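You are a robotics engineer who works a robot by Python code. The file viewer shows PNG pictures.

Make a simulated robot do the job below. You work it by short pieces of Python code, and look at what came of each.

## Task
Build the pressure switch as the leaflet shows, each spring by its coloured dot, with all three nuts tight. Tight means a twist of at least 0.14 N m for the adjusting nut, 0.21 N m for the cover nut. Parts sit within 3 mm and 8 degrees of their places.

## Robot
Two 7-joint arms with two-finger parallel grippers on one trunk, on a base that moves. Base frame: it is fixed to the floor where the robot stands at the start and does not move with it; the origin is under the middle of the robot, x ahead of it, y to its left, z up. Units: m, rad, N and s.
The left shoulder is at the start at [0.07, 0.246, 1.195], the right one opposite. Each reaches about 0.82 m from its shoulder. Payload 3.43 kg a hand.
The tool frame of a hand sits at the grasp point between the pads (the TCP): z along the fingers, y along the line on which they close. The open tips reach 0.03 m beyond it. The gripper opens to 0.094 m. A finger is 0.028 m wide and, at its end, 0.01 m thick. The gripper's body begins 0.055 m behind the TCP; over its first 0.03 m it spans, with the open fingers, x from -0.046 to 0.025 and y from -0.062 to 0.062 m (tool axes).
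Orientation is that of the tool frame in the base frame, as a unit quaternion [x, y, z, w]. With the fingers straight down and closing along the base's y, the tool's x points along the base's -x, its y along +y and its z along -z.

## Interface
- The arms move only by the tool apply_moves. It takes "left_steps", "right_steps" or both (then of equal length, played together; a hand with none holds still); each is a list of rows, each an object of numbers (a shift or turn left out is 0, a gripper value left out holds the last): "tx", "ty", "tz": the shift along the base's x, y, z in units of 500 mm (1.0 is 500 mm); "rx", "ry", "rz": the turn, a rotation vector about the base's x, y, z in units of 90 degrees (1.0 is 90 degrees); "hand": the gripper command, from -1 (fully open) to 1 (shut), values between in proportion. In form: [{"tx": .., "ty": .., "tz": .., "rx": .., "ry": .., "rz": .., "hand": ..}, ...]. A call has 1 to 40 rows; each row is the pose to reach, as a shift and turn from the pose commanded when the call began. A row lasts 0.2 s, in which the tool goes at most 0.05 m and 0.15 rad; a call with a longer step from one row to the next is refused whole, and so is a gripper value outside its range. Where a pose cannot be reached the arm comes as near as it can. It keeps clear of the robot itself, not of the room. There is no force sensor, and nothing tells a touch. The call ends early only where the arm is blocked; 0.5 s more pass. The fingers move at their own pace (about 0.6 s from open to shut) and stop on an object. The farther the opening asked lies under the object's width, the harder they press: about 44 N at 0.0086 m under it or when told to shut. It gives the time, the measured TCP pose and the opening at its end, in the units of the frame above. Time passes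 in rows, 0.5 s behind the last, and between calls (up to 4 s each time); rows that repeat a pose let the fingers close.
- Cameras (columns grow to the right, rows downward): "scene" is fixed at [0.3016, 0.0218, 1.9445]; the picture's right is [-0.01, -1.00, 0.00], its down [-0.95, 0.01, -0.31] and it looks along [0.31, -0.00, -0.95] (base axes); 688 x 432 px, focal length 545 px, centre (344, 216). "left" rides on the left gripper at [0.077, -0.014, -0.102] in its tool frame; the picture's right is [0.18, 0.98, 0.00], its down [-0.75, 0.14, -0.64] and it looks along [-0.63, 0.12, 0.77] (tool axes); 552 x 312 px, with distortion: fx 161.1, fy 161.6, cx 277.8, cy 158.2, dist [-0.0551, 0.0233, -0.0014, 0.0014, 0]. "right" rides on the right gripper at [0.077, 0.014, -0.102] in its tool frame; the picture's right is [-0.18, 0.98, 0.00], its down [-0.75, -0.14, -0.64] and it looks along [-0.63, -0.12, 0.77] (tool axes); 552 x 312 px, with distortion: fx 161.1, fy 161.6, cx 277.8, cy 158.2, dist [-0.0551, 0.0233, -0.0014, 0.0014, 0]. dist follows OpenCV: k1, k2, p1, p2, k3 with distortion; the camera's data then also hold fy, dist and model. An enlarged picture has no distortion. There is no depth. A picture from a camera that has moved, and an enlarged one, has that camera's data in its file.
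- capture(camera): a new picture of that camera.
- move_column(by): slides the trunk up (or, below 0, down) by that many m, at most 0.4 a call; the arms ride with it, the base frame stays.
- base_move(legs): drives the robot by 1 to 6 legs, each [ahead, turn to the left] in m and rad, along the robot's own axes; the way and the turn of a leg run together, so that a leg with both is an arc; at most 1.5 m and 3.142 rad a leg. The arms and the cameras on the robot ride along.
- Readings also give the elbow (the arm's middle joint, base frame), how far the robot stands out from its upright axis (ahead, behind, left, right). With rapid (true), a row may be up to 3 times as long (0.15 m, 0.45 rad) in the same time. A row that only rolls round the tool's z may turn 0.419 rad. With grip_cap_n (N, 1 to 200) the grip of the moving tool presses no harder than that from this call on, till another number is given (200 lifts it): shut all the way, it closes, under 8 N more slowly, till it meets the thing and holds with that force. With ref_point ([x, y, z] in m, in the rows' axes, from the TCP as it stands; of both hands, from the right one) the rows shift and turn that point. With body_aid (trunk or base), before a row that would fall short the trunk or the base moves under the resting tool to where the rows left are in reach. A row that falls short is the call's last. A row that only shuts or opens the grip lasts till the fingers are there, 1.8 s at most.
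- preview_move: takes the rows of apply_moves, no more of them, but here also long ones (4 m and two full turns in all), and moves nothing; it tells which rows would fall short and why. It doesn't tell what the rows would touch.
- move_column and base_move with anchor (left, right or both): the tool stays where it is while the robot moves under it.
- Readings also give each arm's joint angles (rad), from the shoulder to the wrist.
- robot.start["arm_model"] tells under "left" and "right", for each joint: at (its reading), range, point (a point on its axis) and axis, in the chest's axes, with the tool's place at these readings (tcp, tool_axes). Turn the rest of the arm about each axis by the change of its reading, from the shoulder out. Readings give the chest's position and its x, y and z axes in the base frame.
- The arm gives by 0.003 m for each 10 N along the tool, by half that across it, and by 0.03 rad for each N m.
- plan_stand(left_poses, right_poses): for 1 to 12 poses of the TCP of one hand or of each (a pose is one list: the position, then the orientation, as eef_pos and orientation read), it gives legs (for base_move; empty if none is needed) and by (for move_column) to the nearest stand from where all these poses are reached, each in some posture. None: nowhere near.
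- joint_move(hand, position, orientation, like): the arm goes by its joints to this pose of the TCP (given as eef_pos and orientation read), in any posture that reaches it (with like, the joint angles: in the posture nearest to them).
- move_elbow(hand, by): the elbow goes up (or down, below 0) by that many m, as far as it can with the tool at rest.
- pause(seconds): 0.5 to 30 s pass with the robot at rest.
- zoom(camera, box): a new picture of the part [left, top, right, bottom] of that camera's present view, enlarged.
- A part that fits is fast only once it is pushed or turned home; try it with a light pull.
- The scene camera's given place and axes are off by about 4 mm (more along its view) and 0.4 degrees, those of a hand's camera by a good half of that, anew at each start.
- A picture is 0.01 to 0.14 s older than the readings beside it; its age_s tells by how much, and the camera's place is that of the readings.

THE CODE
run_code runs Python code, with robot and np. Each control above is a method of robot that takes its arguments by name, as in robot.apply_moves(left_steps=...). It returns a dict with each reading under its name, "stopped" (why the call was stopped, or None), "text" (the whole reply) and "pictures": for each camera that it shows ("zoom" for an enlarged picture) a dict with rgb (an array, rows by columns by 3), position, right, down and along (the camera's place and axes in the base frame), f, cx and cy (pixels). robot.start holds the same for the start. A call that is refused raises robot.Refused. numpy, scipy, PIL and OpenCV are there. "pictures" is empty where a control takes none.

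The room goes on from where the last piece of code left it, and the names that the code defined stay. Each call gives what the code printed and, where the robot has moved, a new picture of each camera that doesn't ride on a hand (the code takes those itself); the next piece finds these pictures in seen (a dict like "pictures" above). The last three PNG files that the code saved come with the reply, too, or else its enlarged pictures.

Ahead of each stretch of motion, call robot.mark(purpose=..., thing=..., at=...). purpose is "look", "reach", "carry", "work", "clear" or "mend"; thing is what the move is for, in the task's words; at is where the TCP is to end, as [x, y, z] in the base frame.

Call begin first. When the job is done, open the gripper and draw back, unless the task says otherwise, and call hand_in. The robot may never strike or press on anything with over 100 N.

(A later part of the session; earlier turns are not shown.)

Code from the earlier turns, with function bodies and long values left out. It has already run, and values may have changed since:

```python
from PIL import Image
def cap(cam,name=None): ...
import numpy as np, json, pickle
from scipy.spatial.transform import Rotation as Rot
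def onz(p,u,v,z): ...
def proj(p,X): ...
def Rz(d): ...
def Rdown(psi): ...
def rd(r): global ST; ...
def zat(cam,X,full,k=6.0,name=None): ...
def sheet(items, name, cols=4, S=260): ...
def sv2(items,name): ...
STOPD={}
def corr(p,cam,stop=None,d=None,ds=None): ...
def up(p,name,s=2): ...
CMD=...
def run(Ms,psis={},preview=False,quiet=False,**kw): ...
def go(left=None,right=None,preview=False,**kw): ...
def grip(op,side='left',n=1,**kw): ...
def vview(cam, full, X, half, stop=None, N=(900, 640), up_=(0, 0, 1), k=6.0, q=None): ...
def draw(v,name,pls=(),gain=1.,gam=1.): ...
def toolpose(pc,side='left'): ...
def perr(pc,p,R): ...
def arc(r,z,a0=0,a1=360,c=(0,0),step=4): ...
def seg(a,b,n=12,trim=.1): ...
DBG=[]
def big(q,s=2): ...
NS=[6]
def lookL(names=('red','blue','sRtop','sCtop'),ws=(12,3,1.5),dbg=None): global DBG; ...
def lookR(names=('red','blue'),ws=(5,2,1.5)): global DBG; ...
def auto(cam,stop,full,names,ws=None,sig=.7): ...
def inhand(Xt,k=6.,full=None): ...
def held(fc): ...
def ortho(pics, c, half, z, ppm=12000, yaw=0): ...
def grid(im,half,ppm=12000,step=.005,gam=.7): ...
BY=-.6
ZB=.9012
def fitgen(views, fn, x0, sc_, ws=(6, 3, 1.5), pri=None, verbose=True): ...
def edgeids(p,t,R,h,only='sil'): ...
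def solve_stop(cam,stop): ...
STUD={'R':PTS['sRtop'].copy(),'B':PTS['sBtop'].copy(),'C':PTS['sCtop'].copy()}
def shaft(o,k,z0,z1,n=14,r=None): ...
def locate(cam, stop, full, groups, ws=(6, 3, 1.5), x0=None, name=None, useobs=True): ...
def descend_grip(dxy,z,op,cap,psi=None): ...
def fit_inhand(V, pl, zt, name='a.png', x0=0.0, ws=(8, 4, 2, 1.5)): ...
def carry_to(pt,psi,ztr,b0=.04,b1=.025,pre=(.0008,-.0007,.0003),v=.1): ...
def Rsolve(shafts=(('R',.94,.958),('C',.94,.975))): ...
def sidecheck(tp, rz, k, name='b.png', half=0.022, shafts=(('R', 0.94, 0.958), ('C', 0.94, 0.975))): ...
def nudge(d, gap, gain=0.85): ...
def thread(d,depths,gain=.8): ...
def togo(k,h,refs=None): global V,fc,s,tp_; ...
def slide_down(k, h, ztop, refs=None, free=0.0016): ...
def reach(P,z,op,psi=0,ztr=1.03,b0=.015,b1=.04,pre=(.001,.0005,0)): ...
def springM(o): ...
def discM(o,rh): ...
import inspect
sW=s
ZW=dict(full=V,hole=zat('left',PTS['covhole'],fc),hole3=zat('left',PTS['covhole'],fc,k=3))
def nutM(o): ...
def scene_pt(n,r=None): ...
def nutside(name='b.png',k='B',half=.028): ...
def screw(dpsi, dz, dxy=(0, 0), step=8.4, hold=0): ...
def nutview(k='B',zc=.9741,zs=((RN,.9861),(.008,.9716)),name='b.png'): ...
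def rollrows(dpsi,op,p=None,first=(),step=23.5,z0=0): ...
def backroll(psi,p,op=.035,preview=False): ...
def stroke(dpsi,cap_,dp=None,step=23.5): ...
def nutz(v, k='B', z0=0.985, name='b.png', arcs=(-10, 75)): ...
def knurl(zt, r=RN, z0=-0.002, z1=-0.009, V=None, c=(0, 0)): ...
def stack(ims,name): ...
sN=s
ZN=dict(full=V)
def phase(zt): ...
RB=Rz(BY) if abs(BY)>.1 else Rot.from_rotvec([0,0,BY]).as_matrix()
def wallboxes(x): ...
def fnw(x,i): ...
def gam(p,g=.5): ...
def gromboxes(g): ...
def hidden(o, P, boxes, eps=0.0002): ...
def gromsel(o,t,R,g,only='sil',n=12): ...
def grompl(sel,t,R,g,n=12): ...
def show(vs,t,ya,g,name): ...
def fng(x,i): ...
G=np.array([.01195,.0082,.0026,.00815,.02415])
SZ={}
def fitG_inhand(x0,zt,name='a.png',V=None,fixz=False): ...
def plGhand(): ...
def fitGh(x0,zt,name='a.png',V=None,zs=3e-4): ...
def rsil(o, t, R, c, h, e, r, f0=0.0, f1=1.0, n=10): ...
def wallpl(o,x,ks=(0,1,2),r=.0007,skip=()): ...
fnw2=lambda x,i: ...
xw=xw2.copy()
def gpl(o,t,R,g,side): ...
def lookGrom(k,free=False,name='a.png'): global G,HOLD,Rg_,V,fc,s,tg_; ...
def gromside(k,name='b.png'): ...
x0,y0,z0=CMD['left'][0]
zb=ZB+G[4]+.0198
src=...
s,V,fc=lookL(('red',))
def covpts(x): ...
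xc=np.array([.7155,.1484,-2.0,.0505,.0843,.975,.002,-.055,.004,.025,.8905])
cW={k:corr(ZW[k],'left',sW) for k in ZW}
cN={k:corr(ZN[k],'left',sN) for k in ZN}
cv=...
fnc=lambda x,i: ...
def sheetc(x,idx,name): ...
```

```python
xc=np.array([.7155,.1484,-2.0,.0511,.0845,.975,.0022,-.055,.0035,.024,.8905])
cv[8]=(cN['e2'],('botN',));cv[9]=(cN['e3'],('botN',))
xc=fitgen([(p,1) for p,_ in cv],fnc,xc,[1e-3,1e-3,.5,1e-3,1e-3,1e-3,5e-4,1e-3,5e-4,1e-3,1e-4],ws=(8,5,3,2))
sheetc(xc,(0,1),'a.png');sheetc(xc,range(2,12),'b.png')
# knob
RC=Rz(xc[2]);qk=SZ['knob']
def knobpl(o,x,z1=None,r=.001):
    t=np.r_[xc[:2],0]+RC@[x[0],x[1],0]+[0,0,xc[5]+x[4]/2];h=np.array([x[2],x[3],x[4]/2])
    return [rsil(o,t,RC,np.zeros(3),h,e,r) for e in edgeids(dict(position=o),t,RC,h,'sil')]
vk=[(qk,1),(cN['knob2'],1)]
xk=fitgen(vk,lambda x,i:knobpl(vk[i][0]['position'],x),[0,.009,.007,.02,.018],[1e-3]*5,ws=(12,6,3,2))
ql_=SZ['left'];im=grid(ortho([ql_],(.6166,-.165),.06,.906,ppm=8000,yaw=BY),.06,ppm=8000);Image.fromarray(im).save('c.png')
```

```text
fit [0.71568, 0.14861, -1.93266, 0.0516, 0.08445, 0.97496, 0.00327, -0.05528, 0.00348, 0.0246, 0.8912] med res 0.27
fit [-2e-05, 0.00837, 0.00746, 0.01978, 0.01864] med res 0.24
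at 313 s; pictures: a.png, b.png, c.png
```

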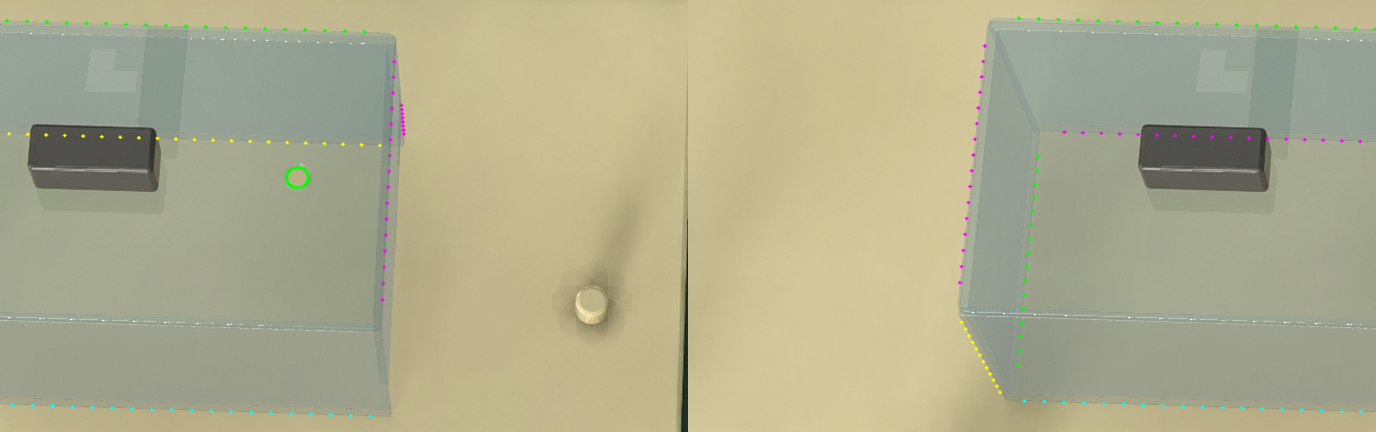

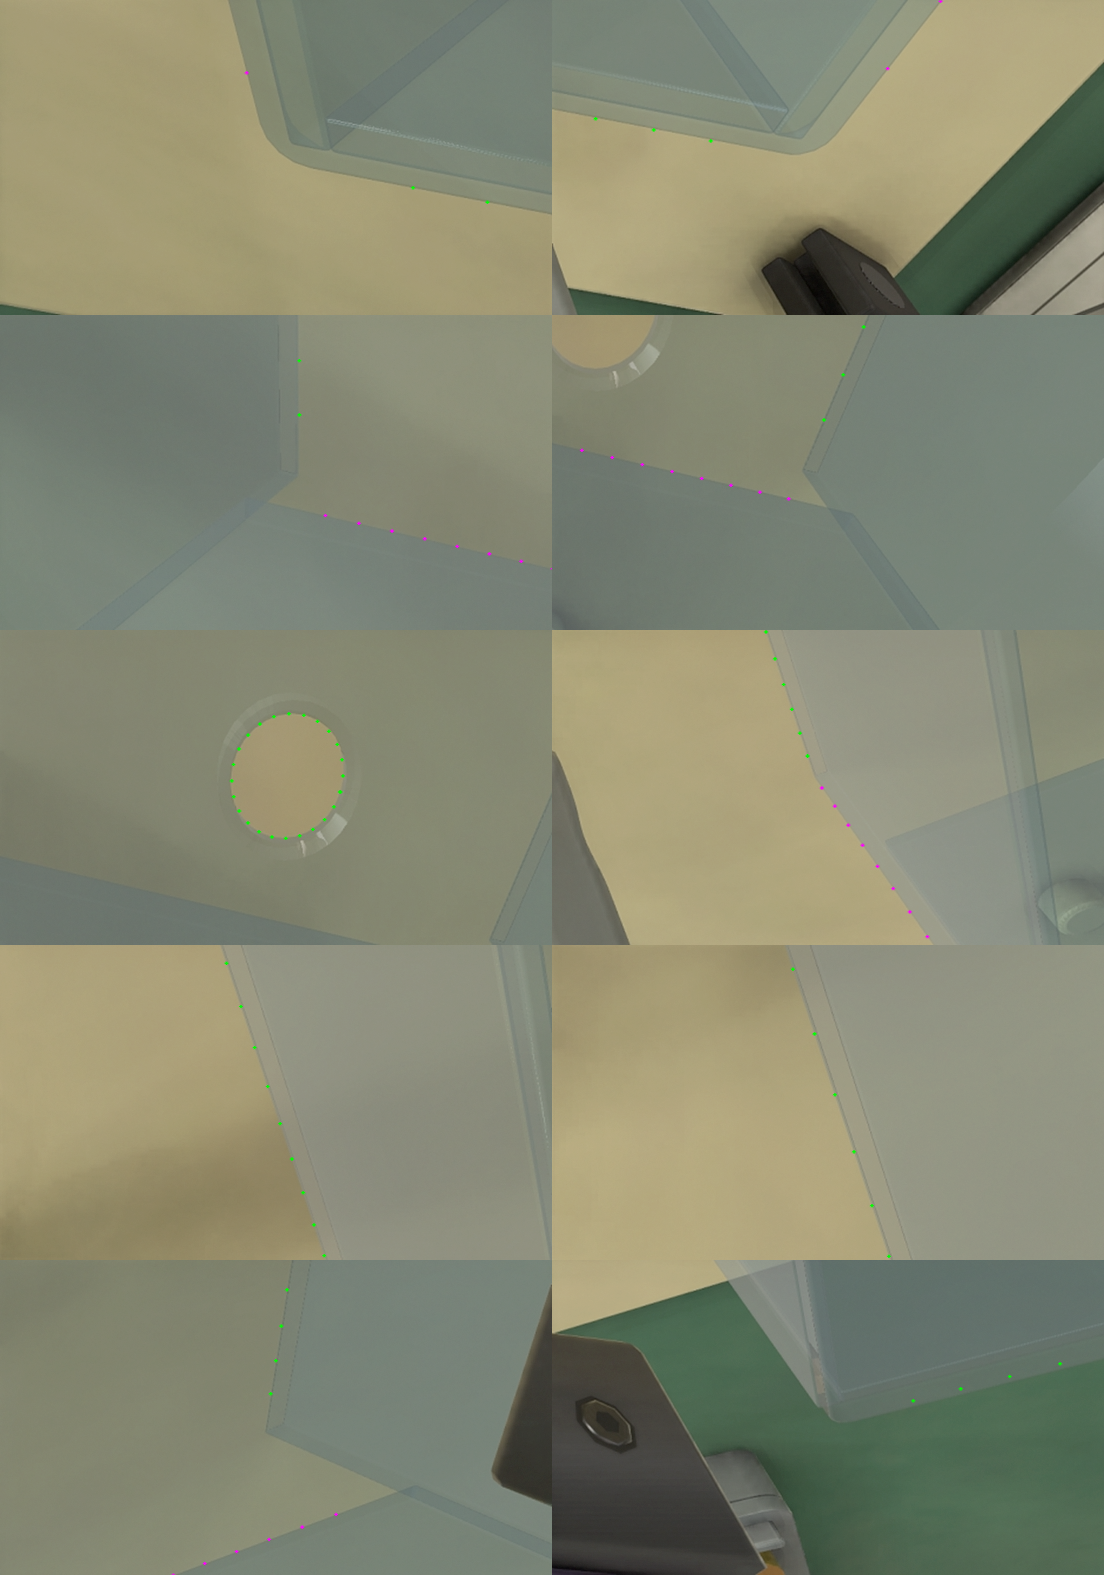

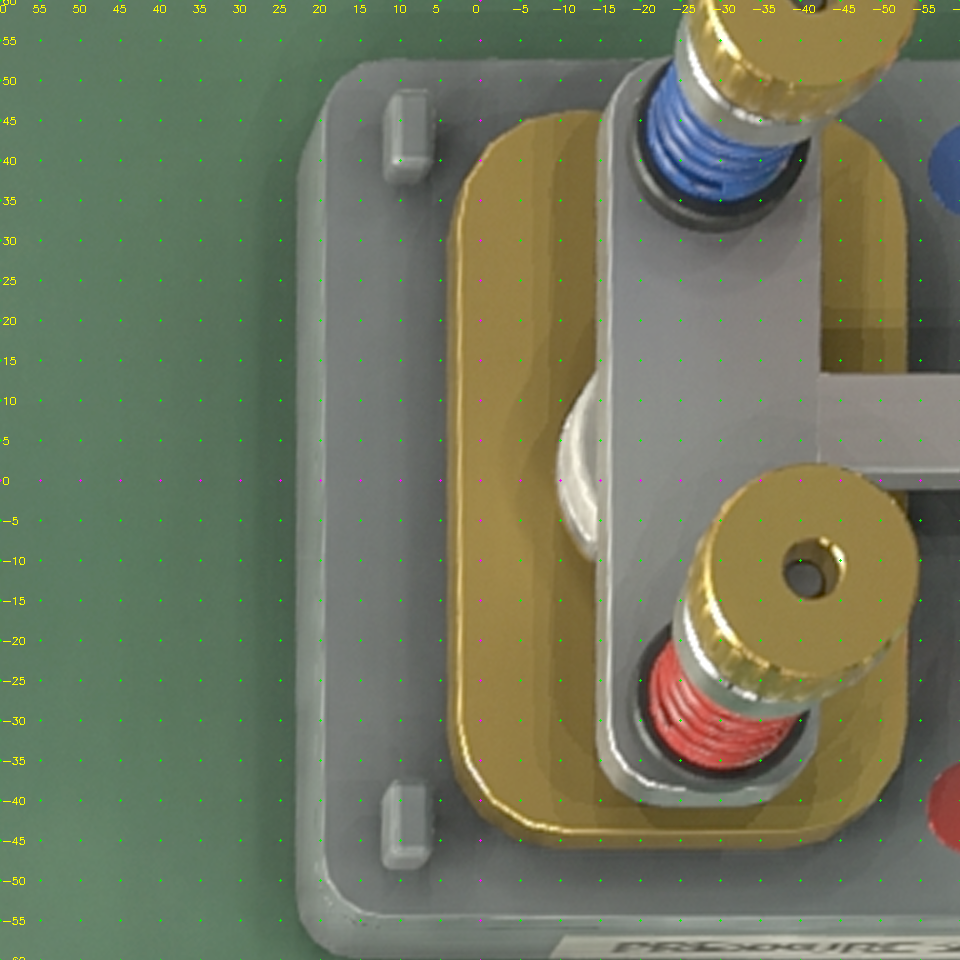

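```python
robot.mark(purpose='work',thing='second grommet',at=[0.585,-0.316,0.945])
x0,y0,z0=CMD['left'][0]
run({'left':np.array([[x0,y0,zb-k,0,0,0,0] for k in(.008,.008,.001)])})
robot.mark(purpose='clear',thing='second grommet',at=[0.584,-0.316,1.04])
grip(.027)
KN=np.r_[xc[:2],0]+RC@[xk[0],xk[1],0]+[0,0,xc[5]+xk[4]];print(KN)
psi=xc[2]-90;p=np.array([KN[0]-.001,KN[1]-.001,1.031])
x0,y0,z0=CMD['left'][0]
wp=[dict(p=[x0,y0,1.055],b=.02),dict(p=[p[0],p[1],1.06],b=.025,psi=psi,op=.030),dict(p=p,v=.12)]
r=go(wp,preview=True)
if 'every row' in r['text']:
    robot.mark(purpose='reach',thing='cover',at=[float(KN[0]),float(KN[1]),1.007])
    go(wp);print(ST['left_elbow'])
    NS[0]+=1;s=NS[0];V=cap('left');fc=corr(V,'left',s);up(V,'c.png');v=gromside('near')
    q=corr(zat('left',KN-[0,0,.008],fc,k=4),'left',s);draw(big(q),'a.png',knobpl(q['position'],xk),gam=.6)
```

```text
left 3 rows cmd [ 0.5838 -0.316   0.9438] psi -0.6 err mm [ 0.6 -0.4  1. ] mrad [-0.  -2.  -1.5] open 0.015 q [1.377, 0.169, 1.682, 1.227, -1.155, -1.923, 2.187]
["left joints allow a turn about the tool's z of: [5.236, -0.873]"]
left 1 rows cmd [ 0.5838 -0.316   0.9438] psi -0.6 err mm [ 0.2  0.5 -1.7] mrad [-2.  -4.  -1.5] open 0.027 q [1.374, 0.171, 1.681, 1.23, -1.162, -1.916, 2.185]
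["left joints allow a turn about the tool's z of: [5.236, -0.873]"]
[0.716  0.157  0.9936]
every row is in reach
left 17 rows cmd [0.715 0.156 1.031] psi -91.93265741599434 err mm [2.  0.7 1.5] mrad [ 2.8 -2.9 -0.2] open 0.0295 q [1.073, 1.581, 2.152, 1.881, -0.867, -2.026, -0.096]
["left joints allow a turn about the tool's z of: [2.793, -2.967]"]
[0.4696, 0.3844, 1.1926]
R stop [-0.32  0.04 -0.71  0.12  0.73 -0.86] [ 0.4 -0.3]
locate right [-0.59 -0.06 -0.62  0.03  0.56 -1.06] med px 0.16
at 319 s; pictures: scene, c.png, b.png, a.png
```

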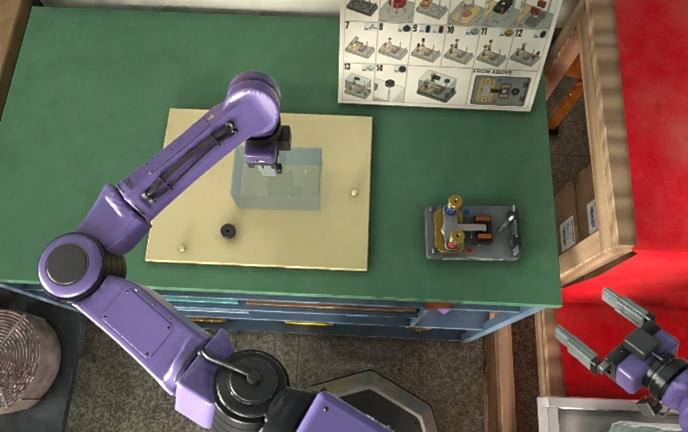

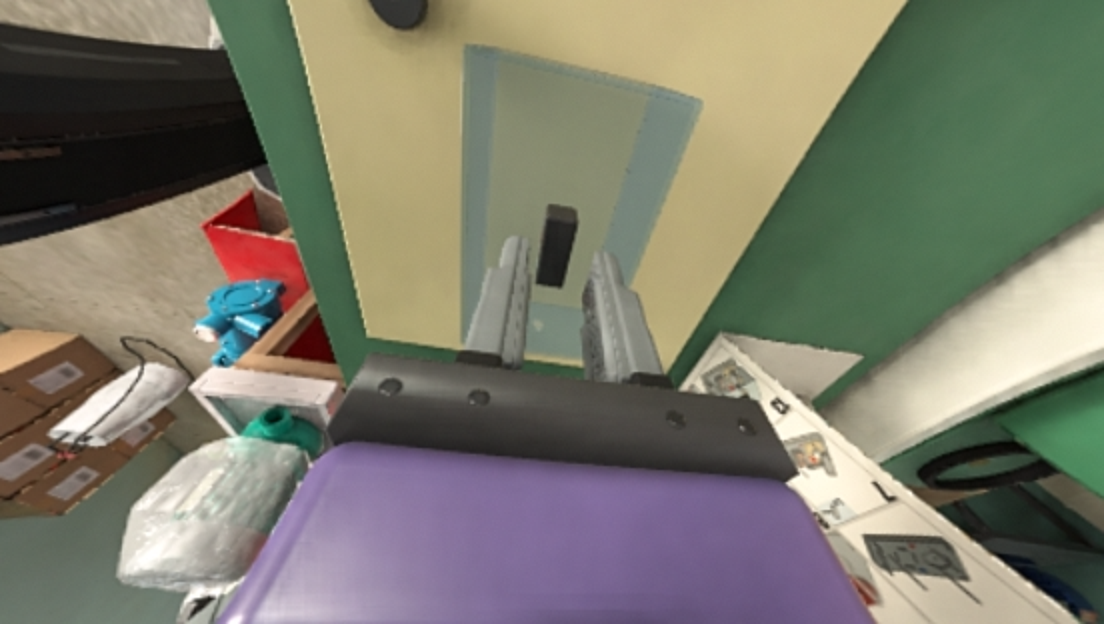

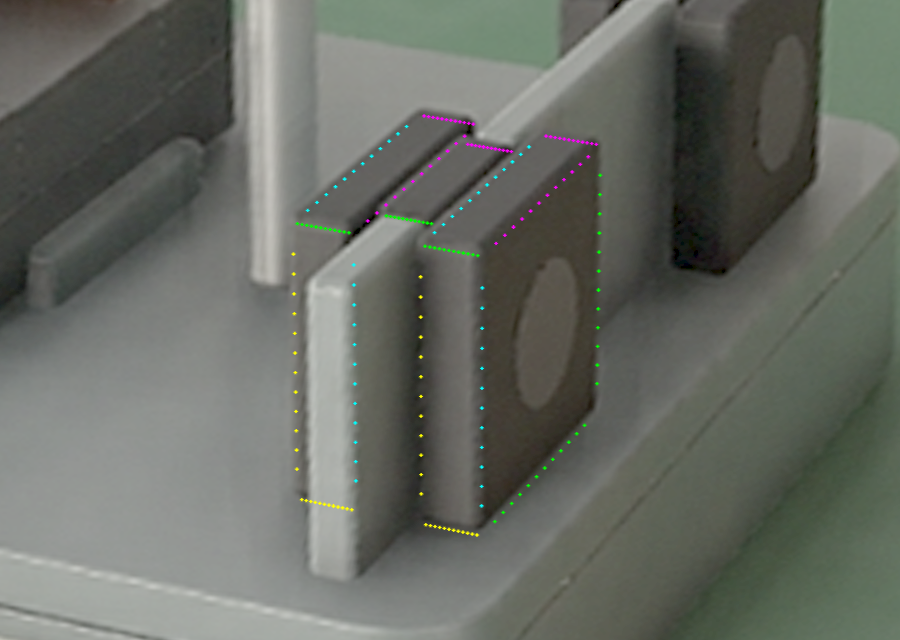

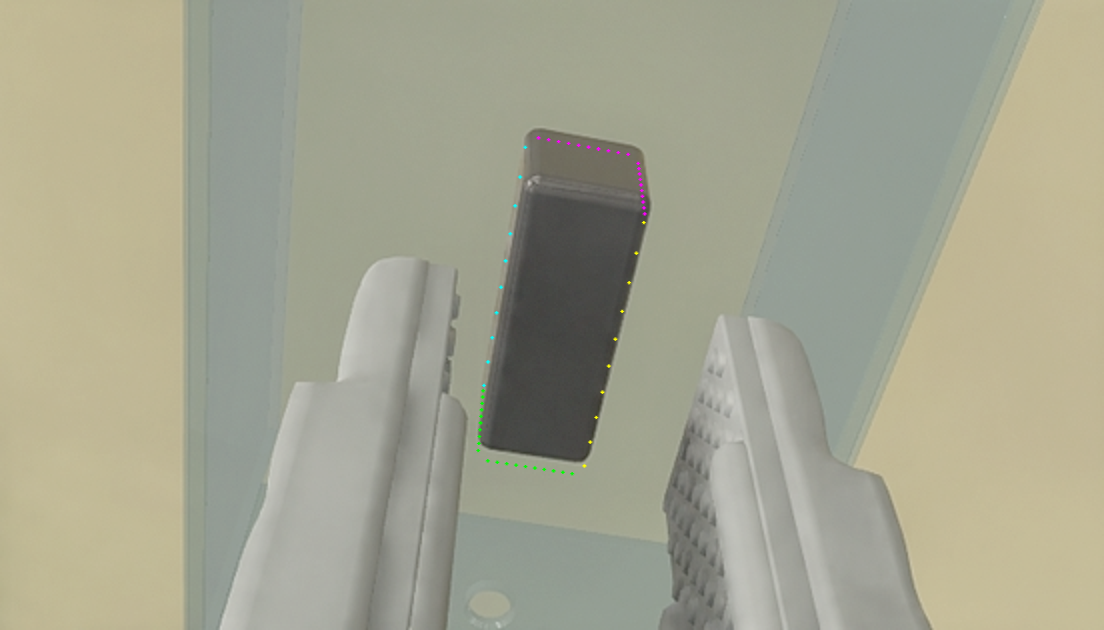

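```python
def covE(t,R,x=None):
    # cover edges in a pose (t = centre of the bottom plane)
    x=xc if x is None else x
    _,_,_,a,b,z1,w,hy,hr,hz,z0=x;H=z1-z0;S=lambda p,q,n=12:t+seg(p,q,n,0)@R.T
    return dict(tNL=[S([-a,b-.035,H],[-a,b-.005,H]),S([-a+.005,b,H],[-a+.03,b,H])],tFL=[S([a,b-.035,H],[a,b-.005,H]),S([a-.005,b,H],[a-.03,b,H])],
      tN=[S([-a,-.03,H],[-a,.03,H])],tF=[S([a,-.01,H],[a,.04,H])],bN=[S([-a+w,-.02,0],[-a+w,.05,0])],bF=[S([a-w,0,0],[a-w,.06,0])],
      hole=[t+arc(hr,H-.001,c=(0,hy),step=15)@R.T],end=[S([-.012,-b+w,hz],[.012,-b+w,hz])])
tC0=np.r_[xc[:2],xc[10]];E=covE(tC0,RC)
auto('left',s,V,('cnut',));DBG.clear();solve_stop('left',s)
fc=locate('left',s,V,[E[k] for k in('tNL','tFL','tN','tF','bN','bF','end')]+[knobpl(fc['position'],xk)],ws=(10,5,3,2),name='a.png')
t,R=toolpose(fc);print(perr(fc,*CMD['left']),'knob - tool',np.round((KN-t)*1e3,2))
```

```text
cnut out of view
stop 123 [0. 0. 0. 0. 0. 0.] [] res []
locate left [-0.4  -1.2   0.34 -0.54 -0.46  0.42] med px 0.64
(array([ 2.14, -0.3 ,  2.94]), array([ 3.6, -2.7, -1.2])) knob - tool [ -1.14   1.3  -40.34]
at 319 s; pictures: a.png
```

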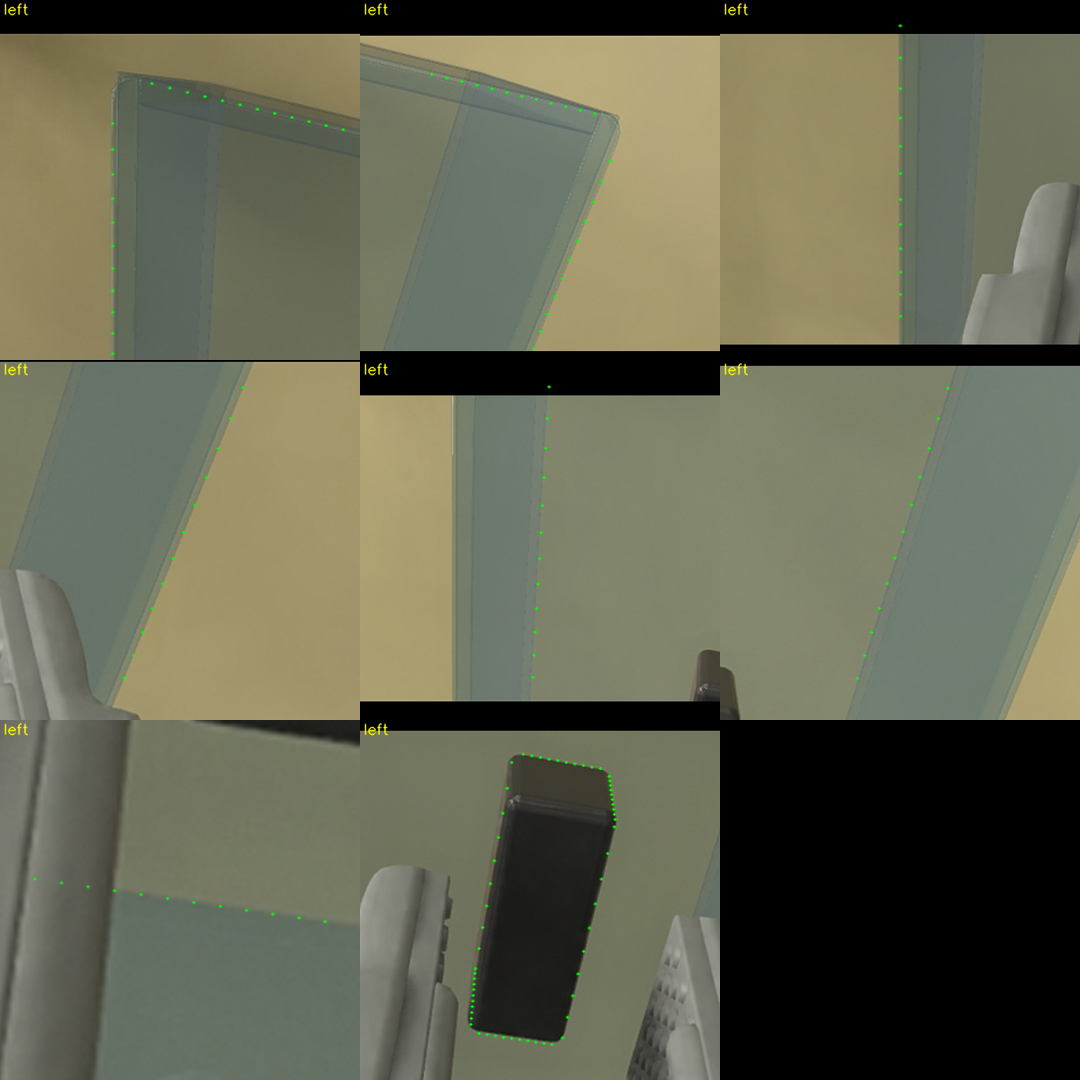

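```python
descend_grip((-.0002,.0008),1.0066,.026,200)
NS[0]+=1;s=NS[0];V=cap('left');fc=corr(V,'left',s);up(V,'c.png')
print(perr(fc,*CMD['left']))
fc=locate('left',s,V,[E[k][:1] for k in('tNL','tFL','tN','tF','bN','bF')]+[E['tNL'][1:],E['tFL'][1:],knobpl(fc['position'],xk)],ws=(12,6,3,2),name='a.png')
t,R=toolpose(fc);print(perr(fc,*CMD['left']),'knob - tool',np.round((KN-t)*1e3,2))
HOLD=(R.T@(tC0-t),R.T@RC);print(HOLD)
```

```text
left 3 rows cmd [0.7148 0.1568 1.0066] psi -91.93265741599434 err mm [0.4 1.3 0.7] mrad [ 2.8 -2.9 -0.2] open 0.0264 q [1.049, 1.593, 2.101, 1.894, -0.941, -1.92, -0.152]
["left joints allow a turn about the tool's z of: [2.793, -3.142]"]
left 1 rows cmd [0.7148 0.1568 1.0066] psi -91.93265741599434 err mm [0.4 1.3 0.8] mrad [ 4.2 -1.5 -0.2] open 0.0156 q [1.049, 1.593, 2.101, 1.894, -0.939, -1.922, -0.152]
["left joints allow a turn about the tool's z of: [2.793, -3.142]"]
(array([0.29, 0.24, 2.61]), array([ 5.3, -1.6, -0.2]))
locate left [ 0.89  0.01 -1.3  -0.07 -0.65  1.06] med px 0.72
(array([1.17, 0.25, 1.3 ]), array([ 5.3, -2.2,  0.8])) knob - tool [  0.03  -0.05 -14.3 ]
(array([-0.009 , -0.0002,  0.1167]), array([[-0.0009,  1.    ,  0.0053],
       [ 1.    ,  0.0008,  0.002 ],
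       [ 0.002 ,  0.0053, -1.    ]]))
at 321 s; pictures: scene, c.png, a.png
```

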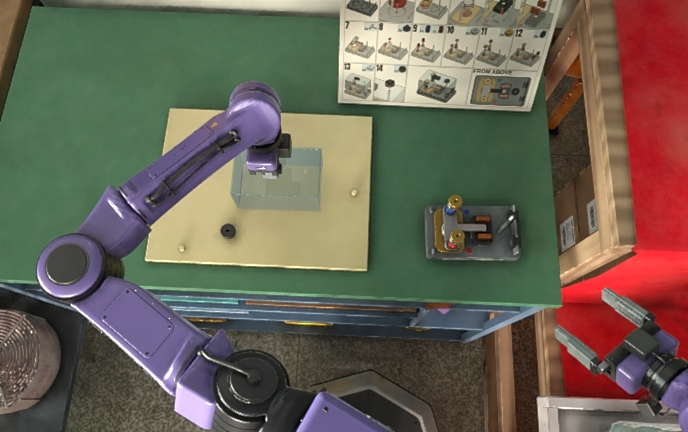

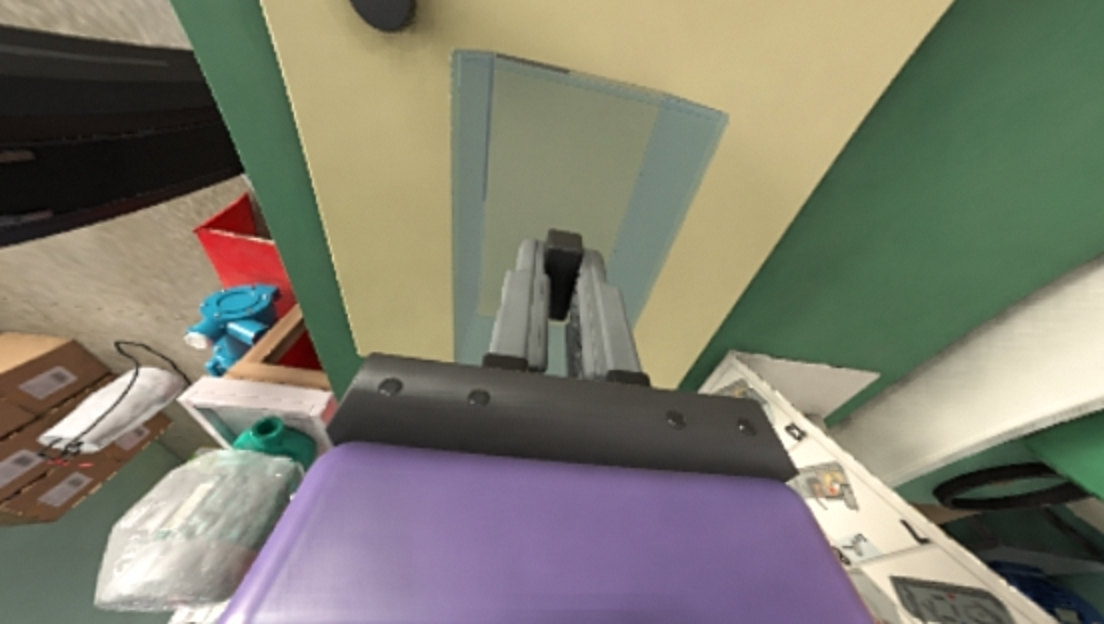

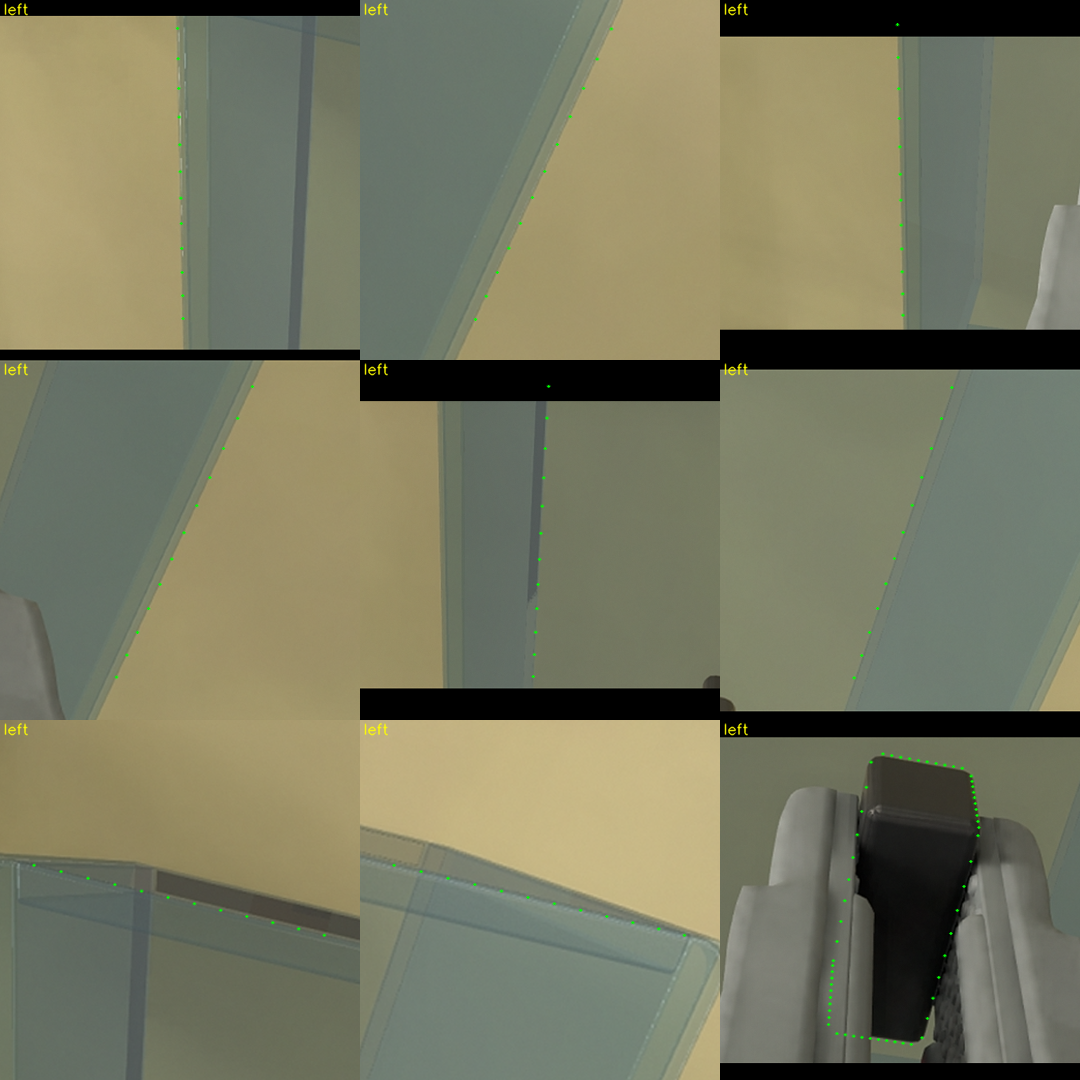

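```python
TC=np.r_[STUD['C'][:2]-(RB@[0,xc[7],0])[:2],ZB];print(TC)
psi=BY-90;tgt=TC+[0,0,.992-ZB]-Rdown(psi)@HOLD[0];print(tgt)
x0,y0,z0=CMD['left'][0];p=tgt-[.0008,-.0003,.0003]
wp=[dict(p=[x0,y0,1.13],b=.06),dict(p=[p[0],p[1],1.13],b=.014,psi=psi,v=.18),dict(p=p,v=.08)]
r=go(wp,preview=True)
if 'every row' in r['text']:
    robot.mark(purpose='carry',thing='cover',at=[float(tgt[0]),float(tgt[1]),1.018])
    go(wp)
    s,V,fc=lookL(('red','blue'),dbg='a.png');up(V,'c.png')
    sr,VRn=lookR(('red',));v=vview('right',VRn,np.array([.59,-.245,.985]),.125,sr,N=(1400,900))
    def covwire(t,R):
        _,_,_,a,b,z1,w,hy,hr,hz,z0=xc;H=z1-z0;a=.051;w=.0025
        return [rect3(t,R,a,b,0),rect3(t,R,a-w,b-w,0),rect3(t,R,a+.0006,b,H),t+arc(hr,H-.001,c=(0,hy),step=20)@R.T]
    def rect3(t,R,hx,hy,z,n=30):
        c=[(-hx,-hy),(hx,-hy),(hx,hy),(-hx,hy)];return np.vstack([seg((*c[i],z),(*c[(i+1)%4],z),n,0) for i in range(4)])@R.T+t
    draw(v,'b.png',covwire(*held(fc)),gam=.6);print(held(fc)[0]-TC)
```

```text
[ 0.6162 -0.235   0.9012]
[ 0.6165 -0.226   1.1087]
every row is in reach
left 16 rows cmd [ 0.6157 -0.2257  1.1084] psi -90.6 err mm [-0.3  1.  -0.3] mrad [-2.8  2.8 -3.7] open 0.0156 q [1.562, 0.447, 1.887, 1.496, -0.691, -2.402, 0.901]
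["left joints allow a turn about the tool's z of: [4.189, -3.316]"]
stop 125 [ 1.09 -0.99  0.13 -0.53 -0.54  0.03] ['red', 'blue'] res [0.4 0.4 0.  0.2]
tool err (array([ 0.83, -0.04, -0.17]), array([-1.8,  1.6, -2.9])) tool [ 0.6166 -0.2257  1.1082]
R stop [-0.33  0.05 -0.73  0.11  0.76 -0.85] [ 0.4 -0.3]
[-0.0002  0.0001  0.0904]
at 325 s; pictures: scene, a.png, c.png, b.png
```

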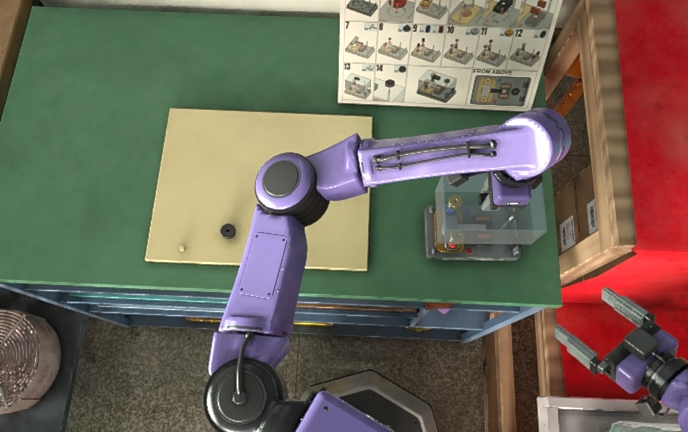

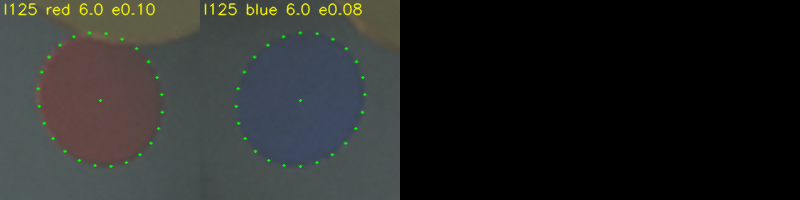

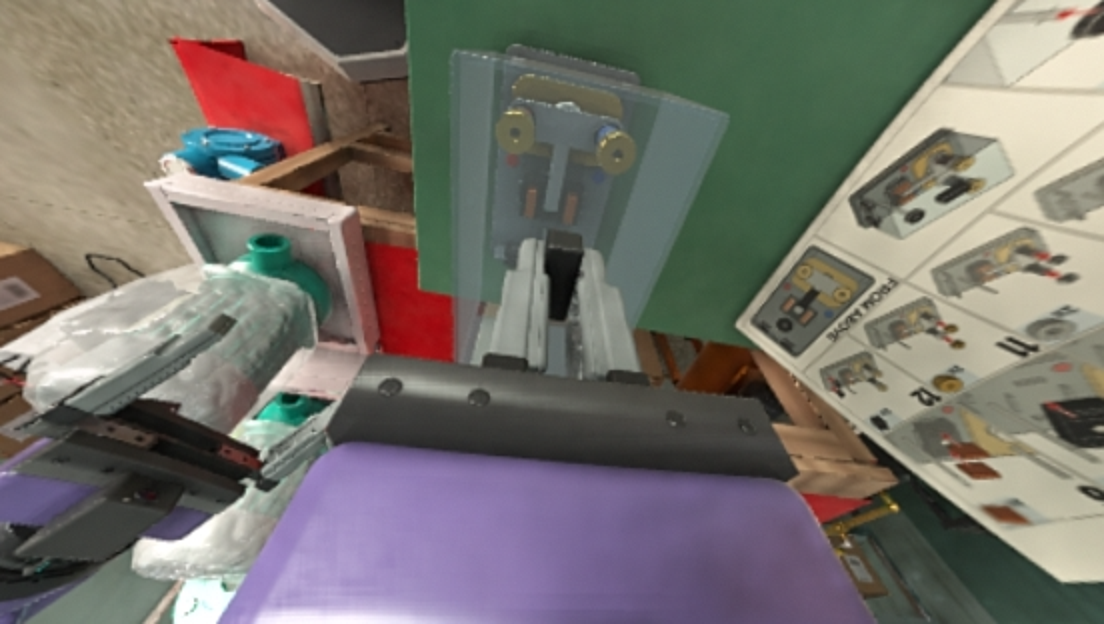

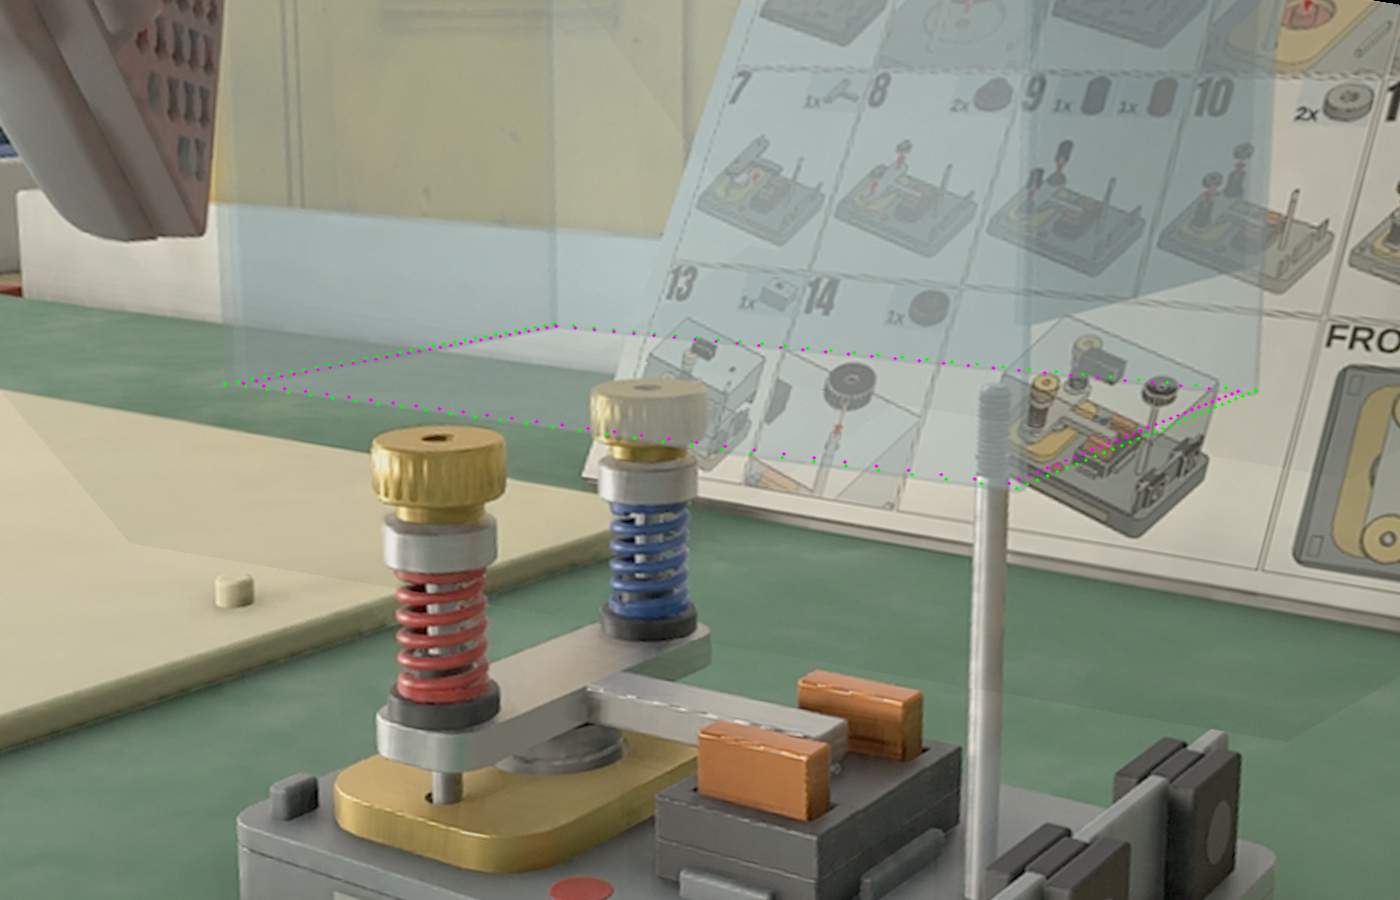

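```python
tc,Rc=held(fc);print('tilt',Rot.from_matrix(Rc@RB.T).as_rotvec()*1e3)
def covmove(dp,dr,v=.05,**kw):
    # shift the cover's bottom centre by dp and turn it by dr about that point
    p0,R0c=CMD['left'];Rn=Rot.from_rotvec(dr).as_matrix()@R0c;p=p0+R0c@HOLD[0]+dp-Rn@HOLD[0]
    return go([dict(p=p,R=Rn,v=v)],**kw)
covmove(np.array([.0002,0,.9297-tc[2]]),np.array([.0055,-.003,.002]),v=.06)
s,V,fc=lookL(('red','blue'),dbg='a.png');tc,Rc=held(fc);print(np.round((tc-TC)*1e3,2),'tilt',np.round(Rot.from_matrix(Rc@RB.T).as_rotvec()*1e3,1))
sr,VRn=lookR(('red',));v=vview('right',VRn,np.array([.585,-.31,.925]),.06,sr,N=(1200,800));draw(v,'b.png',covwire(tc,Rc),gam=.6)
S=cap('scene');Sc=corr(S,'scene');qs1=corr(zat('scene',[.60,-.24,.93],Sc,k=5),'scene');draw(big(qs1),'c.png',covwire(tc,Rc),gam=.7)
```

```text
tilt [-7.0565  3.6394 -3.7227]
left 6 rows cmd [ 0.6156 -0.2263  1.0466] psi -90.6 err mm [ 0.5  0.1 -0.6] mrad [ 1.6  4.4 -4.2] open 0.0156 q [1.41, 0.456, 1.906, 1.536, -0.873, -2.32, 0.836]
["left joints allow a turn about the tool's z of: [4.189, -3.491]"]
stop 126 [ 0.24 -0.65  0.28 -0.31 -0.18 -0.1 ] ['red', 'blue'] res [-0.1 -0.   0.2  0.5]
tool err (array([1.71, 0.35, 0.75]), array([ 2.6,  4.7, -3.1])) tool [ 0.6173 -0.2259  1.0473]
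[ 0.54  0.96 29.38] tilt [ 2.8  3.7 -2. ]
R stop [-0.33  0.08 -0.69  0.16  0.73 -0.83] [ 0.4 -0.2]
at 326 s; pictures: scene, a.png, b.png, c.png
```

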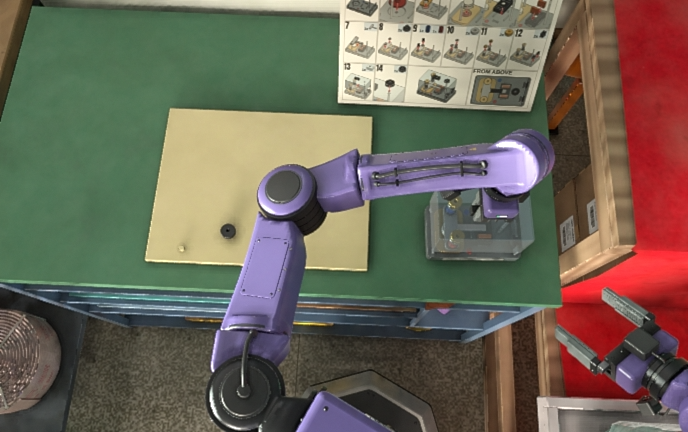

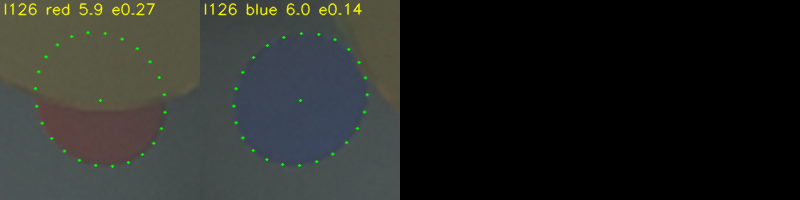

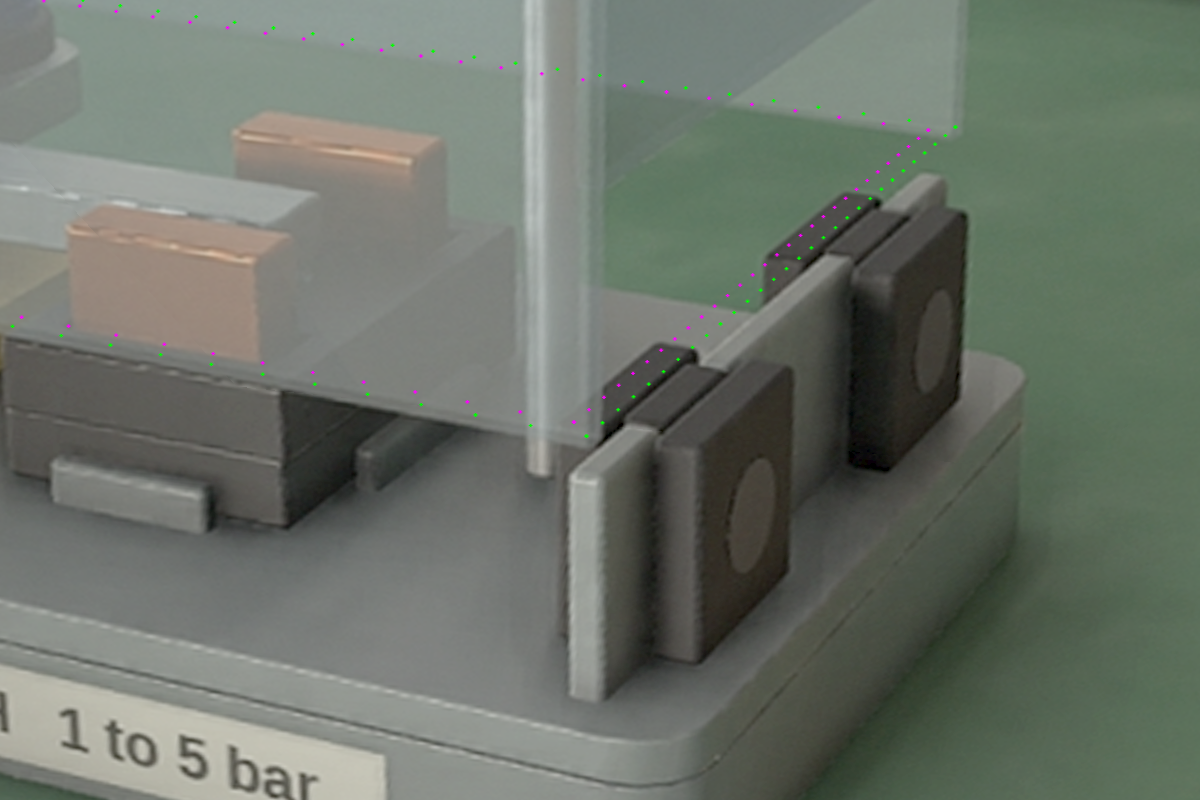

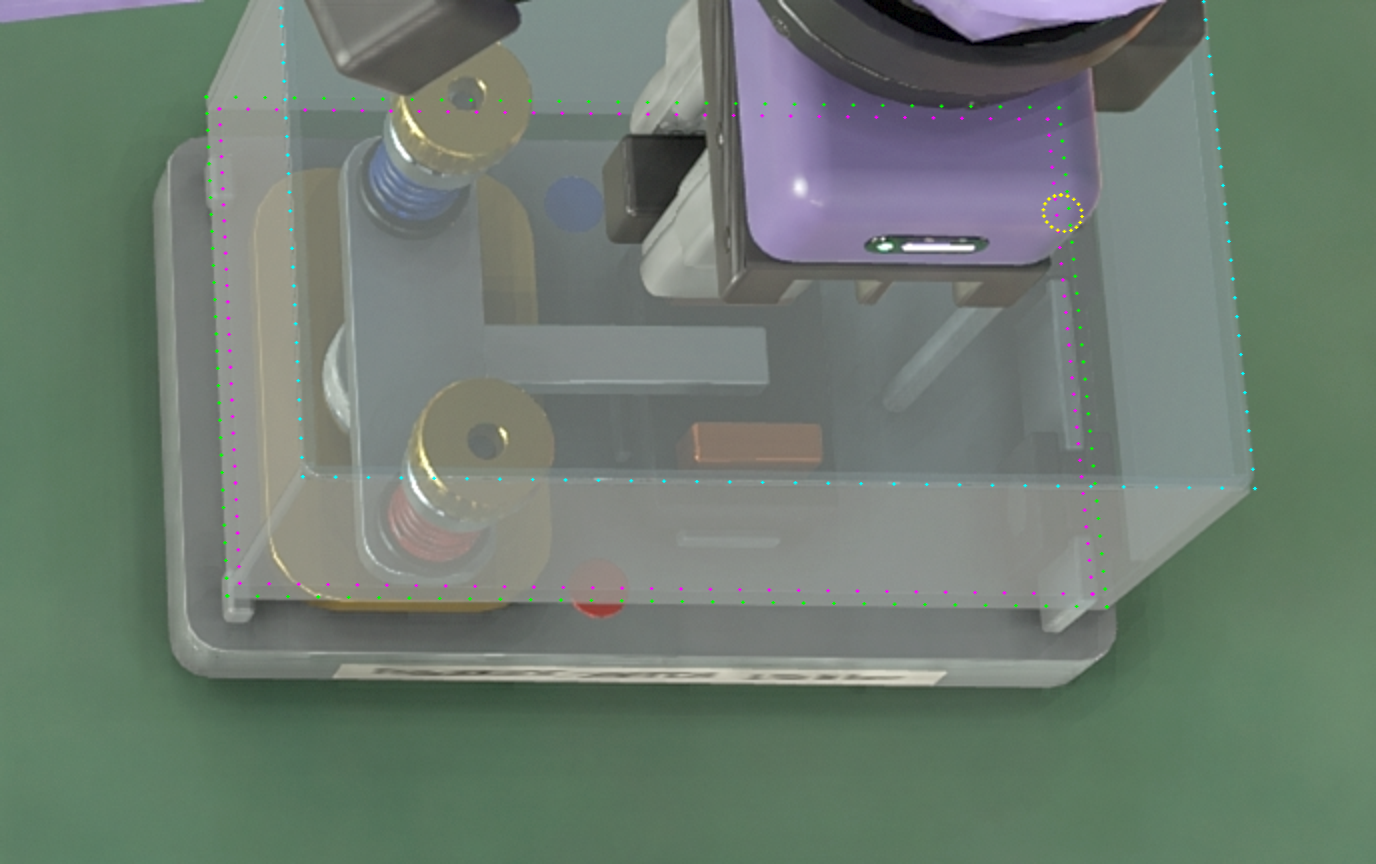

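```python
CP=np.array([.051,.0845,.0025,.0842,.0246,.0518,.0845])  # wall half width, wall half length, thickness, height, end wall gap, plate half width, plate half length
def covedge(name,t,R,c):
    aw,bw,w,H,hz,ap,bp=c;S=lambda p,q,n=12:t+seg(p,q,n,0)@R.T
    D=dict(r_nb1=lambda:S([-aw,-bw+.003,0],[-aw,-bw+.035,0]),r_nb2=lambda:S([-aw,bw-.04,0],[-aw,bw-.003,0]),r_nv=lambda:S([-aw+w,-bw,.002],[-aw+w,-bw,.022]),r_fv=lambda:S([aw,-bw,.002],[aw,-bw,.035]),
      r_fb=lambda:S([aw-w,-bw+.003,0],[aw-w,-bw+.02,0]),r_lv=lambda:S([-aw,bw,.003],[-aw,bw,.04]),r_eb=lambda:S([-.035,-bw+w,hz],[.035,-bw+w,hz]),r_fv2=lambda:S([aw,-bw,.045],[aw,-bw,.075]),r_lv2=lambda:S([-aw,bw,.045],[-aw,bw,.075]),
      s_nb1=lambda:S([-aw,-bw+.012,0],[-aw,-bw+.06,0]),s_nb2=lambda:S([-aw,-.01,0],[-aw,.04,0]),s_nv=lambda:S([-aw,-bw,.012],[-aw,-bw,.075]),s_tr=lambda:S([-ap+.005,-bp,H],[.03,-bp,H]),s_lb=lambda:S([-.035,bw,0],[.025,bw,0]),s_lv=lambda:S([aw,bw,.005],[aw,bw,.045]),
      l_tN=lambda:S([-ap,-.03,H],[-ap,.03,H]),l_tF=lambda:S([ap,-.01,H],[ap,.04,H]),l_tNL=lambda:S([-ap,bp-.035,H],[-ap,bp-.005,H]),l_tFL=lambda:S([ap,bp-.035,H],[ap,bp-.005,H]),
      l_bN=lambda:S([-aw+w,-.07,0],[-aw+w,-.0,0]),l_bF=lambda:S([aw-w,-.02,0],[aw-w,.03,0]),l_lb=lambda:S([-.035,bw,0],[.035,bw,0]),
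      l_kn=lambda:S([-.005,xk[1]+xk[3],H+.0005],[.005,xk[1]+xk[3],H+.0005]))
    return D[name]()
def lookCov(free=False,name='a.png',use=None,dots=('red','blue')):
    global s,V,fc,HOLD,CP,tc,Rc,sr,VRn
    s,V,fc=lookL(dots);t0,R0_=held(fc)
    sr,VRn=lookR(('red',));o=corr(VRn,'right',sr)['position'];gs=wallpl(o,xw,(1,))
    frc=locate('right',sr,VRn,[shaft(o,'C',.94,.975),[g for g in gs[0] if abs(g[0,2]-g[-1,2])>.01][:1]],x0=STOPD[('right',3)])
    Sc=corr(cap('scene'),'scene');names=use or [n for n in 'r_nb1 r_nb2 r_nv r_fv r_fb r_lv r_eb r_fv2 r_lv2 s_nb1 s_nb2 s_nv s_tr s_lb s_lv l_tN l_tF l_tNL l_tFL l_bN l_bF l_lb l_kn'.split()]
    pics=[]
    for n in names:
        X=covedge(n,t0,R0_,CP).mean(0)
        pics.append(corr(zat('right',X,frc),'right',sr) if n[0]=='r' else corr(zat('left',X,fc),'left',s) if n[0]=='l' else corr(zat('scene',X,Sc,k=8),'scene'))
    fn=lambda x,i:[covedge(names[i],t0+x[:3],Rot.from_rotvec(x[3:6]).as_matrix()@R0_,x[6:])]
    x=fitgen([(p,1) for p in pics],fn,np.r_[np.zeros(6),CP],[1e-3]*3+[.005]*3+[1e-3]*7,pri=[1e-3]*3+[.004]*3+[5e-4 if free else 1e-6]*7,ws=(5,3,2),verbose=True)
    if free: CP=x[6:].copy()
    tc,Rc=t0+x[:3],Rot.from_rotvec(x[3:6]).as_matrix()@R0_;tt,Rt=toolpose(fc);HOLD=(Rt.T@(tc-tt),Rt.T@Rc)
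    ends={k:np.round(RB.T@(tc+Rc@P-TC-RB@P)*1e3,2) for k,P in dict(wall_end=[0,-.083,0],rib_end=[0,.082,0],hole=[0,xc[7],.082]).items()}
    print(ends,'tilt',np.round(Rot.from_matrix(Rc@RB.T).as_rotvec()*1e3,1))
    if name:
        its=[]
        for i,p in enumerate(pics):
            uv=proj(p,fn(x,i)[0]);its.append((p,uv.mean(0),max(30,.55*np.ptp(uv,axis=0).max()),[uv],names[i]))
        sheet(its,name,cols=6,S=240)
    return ends
ends=lookCov(free=True)
```

```text
stop 127 [ 0.25 -0.66  0.27 -0.31 -0.18 -0.09] ['red', 'blue'] res [-0.1 -0.   0.2  0.5]
tool err (array([1.72, 0.33, 0.74]), array([ 2.6,  4.7, -3.1])) tool [ 0.6173 -0.226   1.0473]
R stop [-0.33  0.08 -0.69  0.16  0.73 -0.82] [ 0.4 -0.2]
locate right [-0.73 -0.13 -0.53  0.04  0.49 -0.97] med px 0.24
fit [7e-05, -0.00038, -0.00075, 0.0021, -0.00266, 1e-05, 0.0514, 0.08468, 0.00278, 0.08441, 0.02442, 0.05156, 0.08415] med res 0.23
{'wall_end': array([ 0.45,  0.57, 28.21]), 'rib_end': array([ 0.77,  0.56, 29.02]), 'hole': array([ 0.6 ,  0.16, 28.34])} tilt [ 4.9  1.1 -1.9]
at 326 s; pictures: a.png
```

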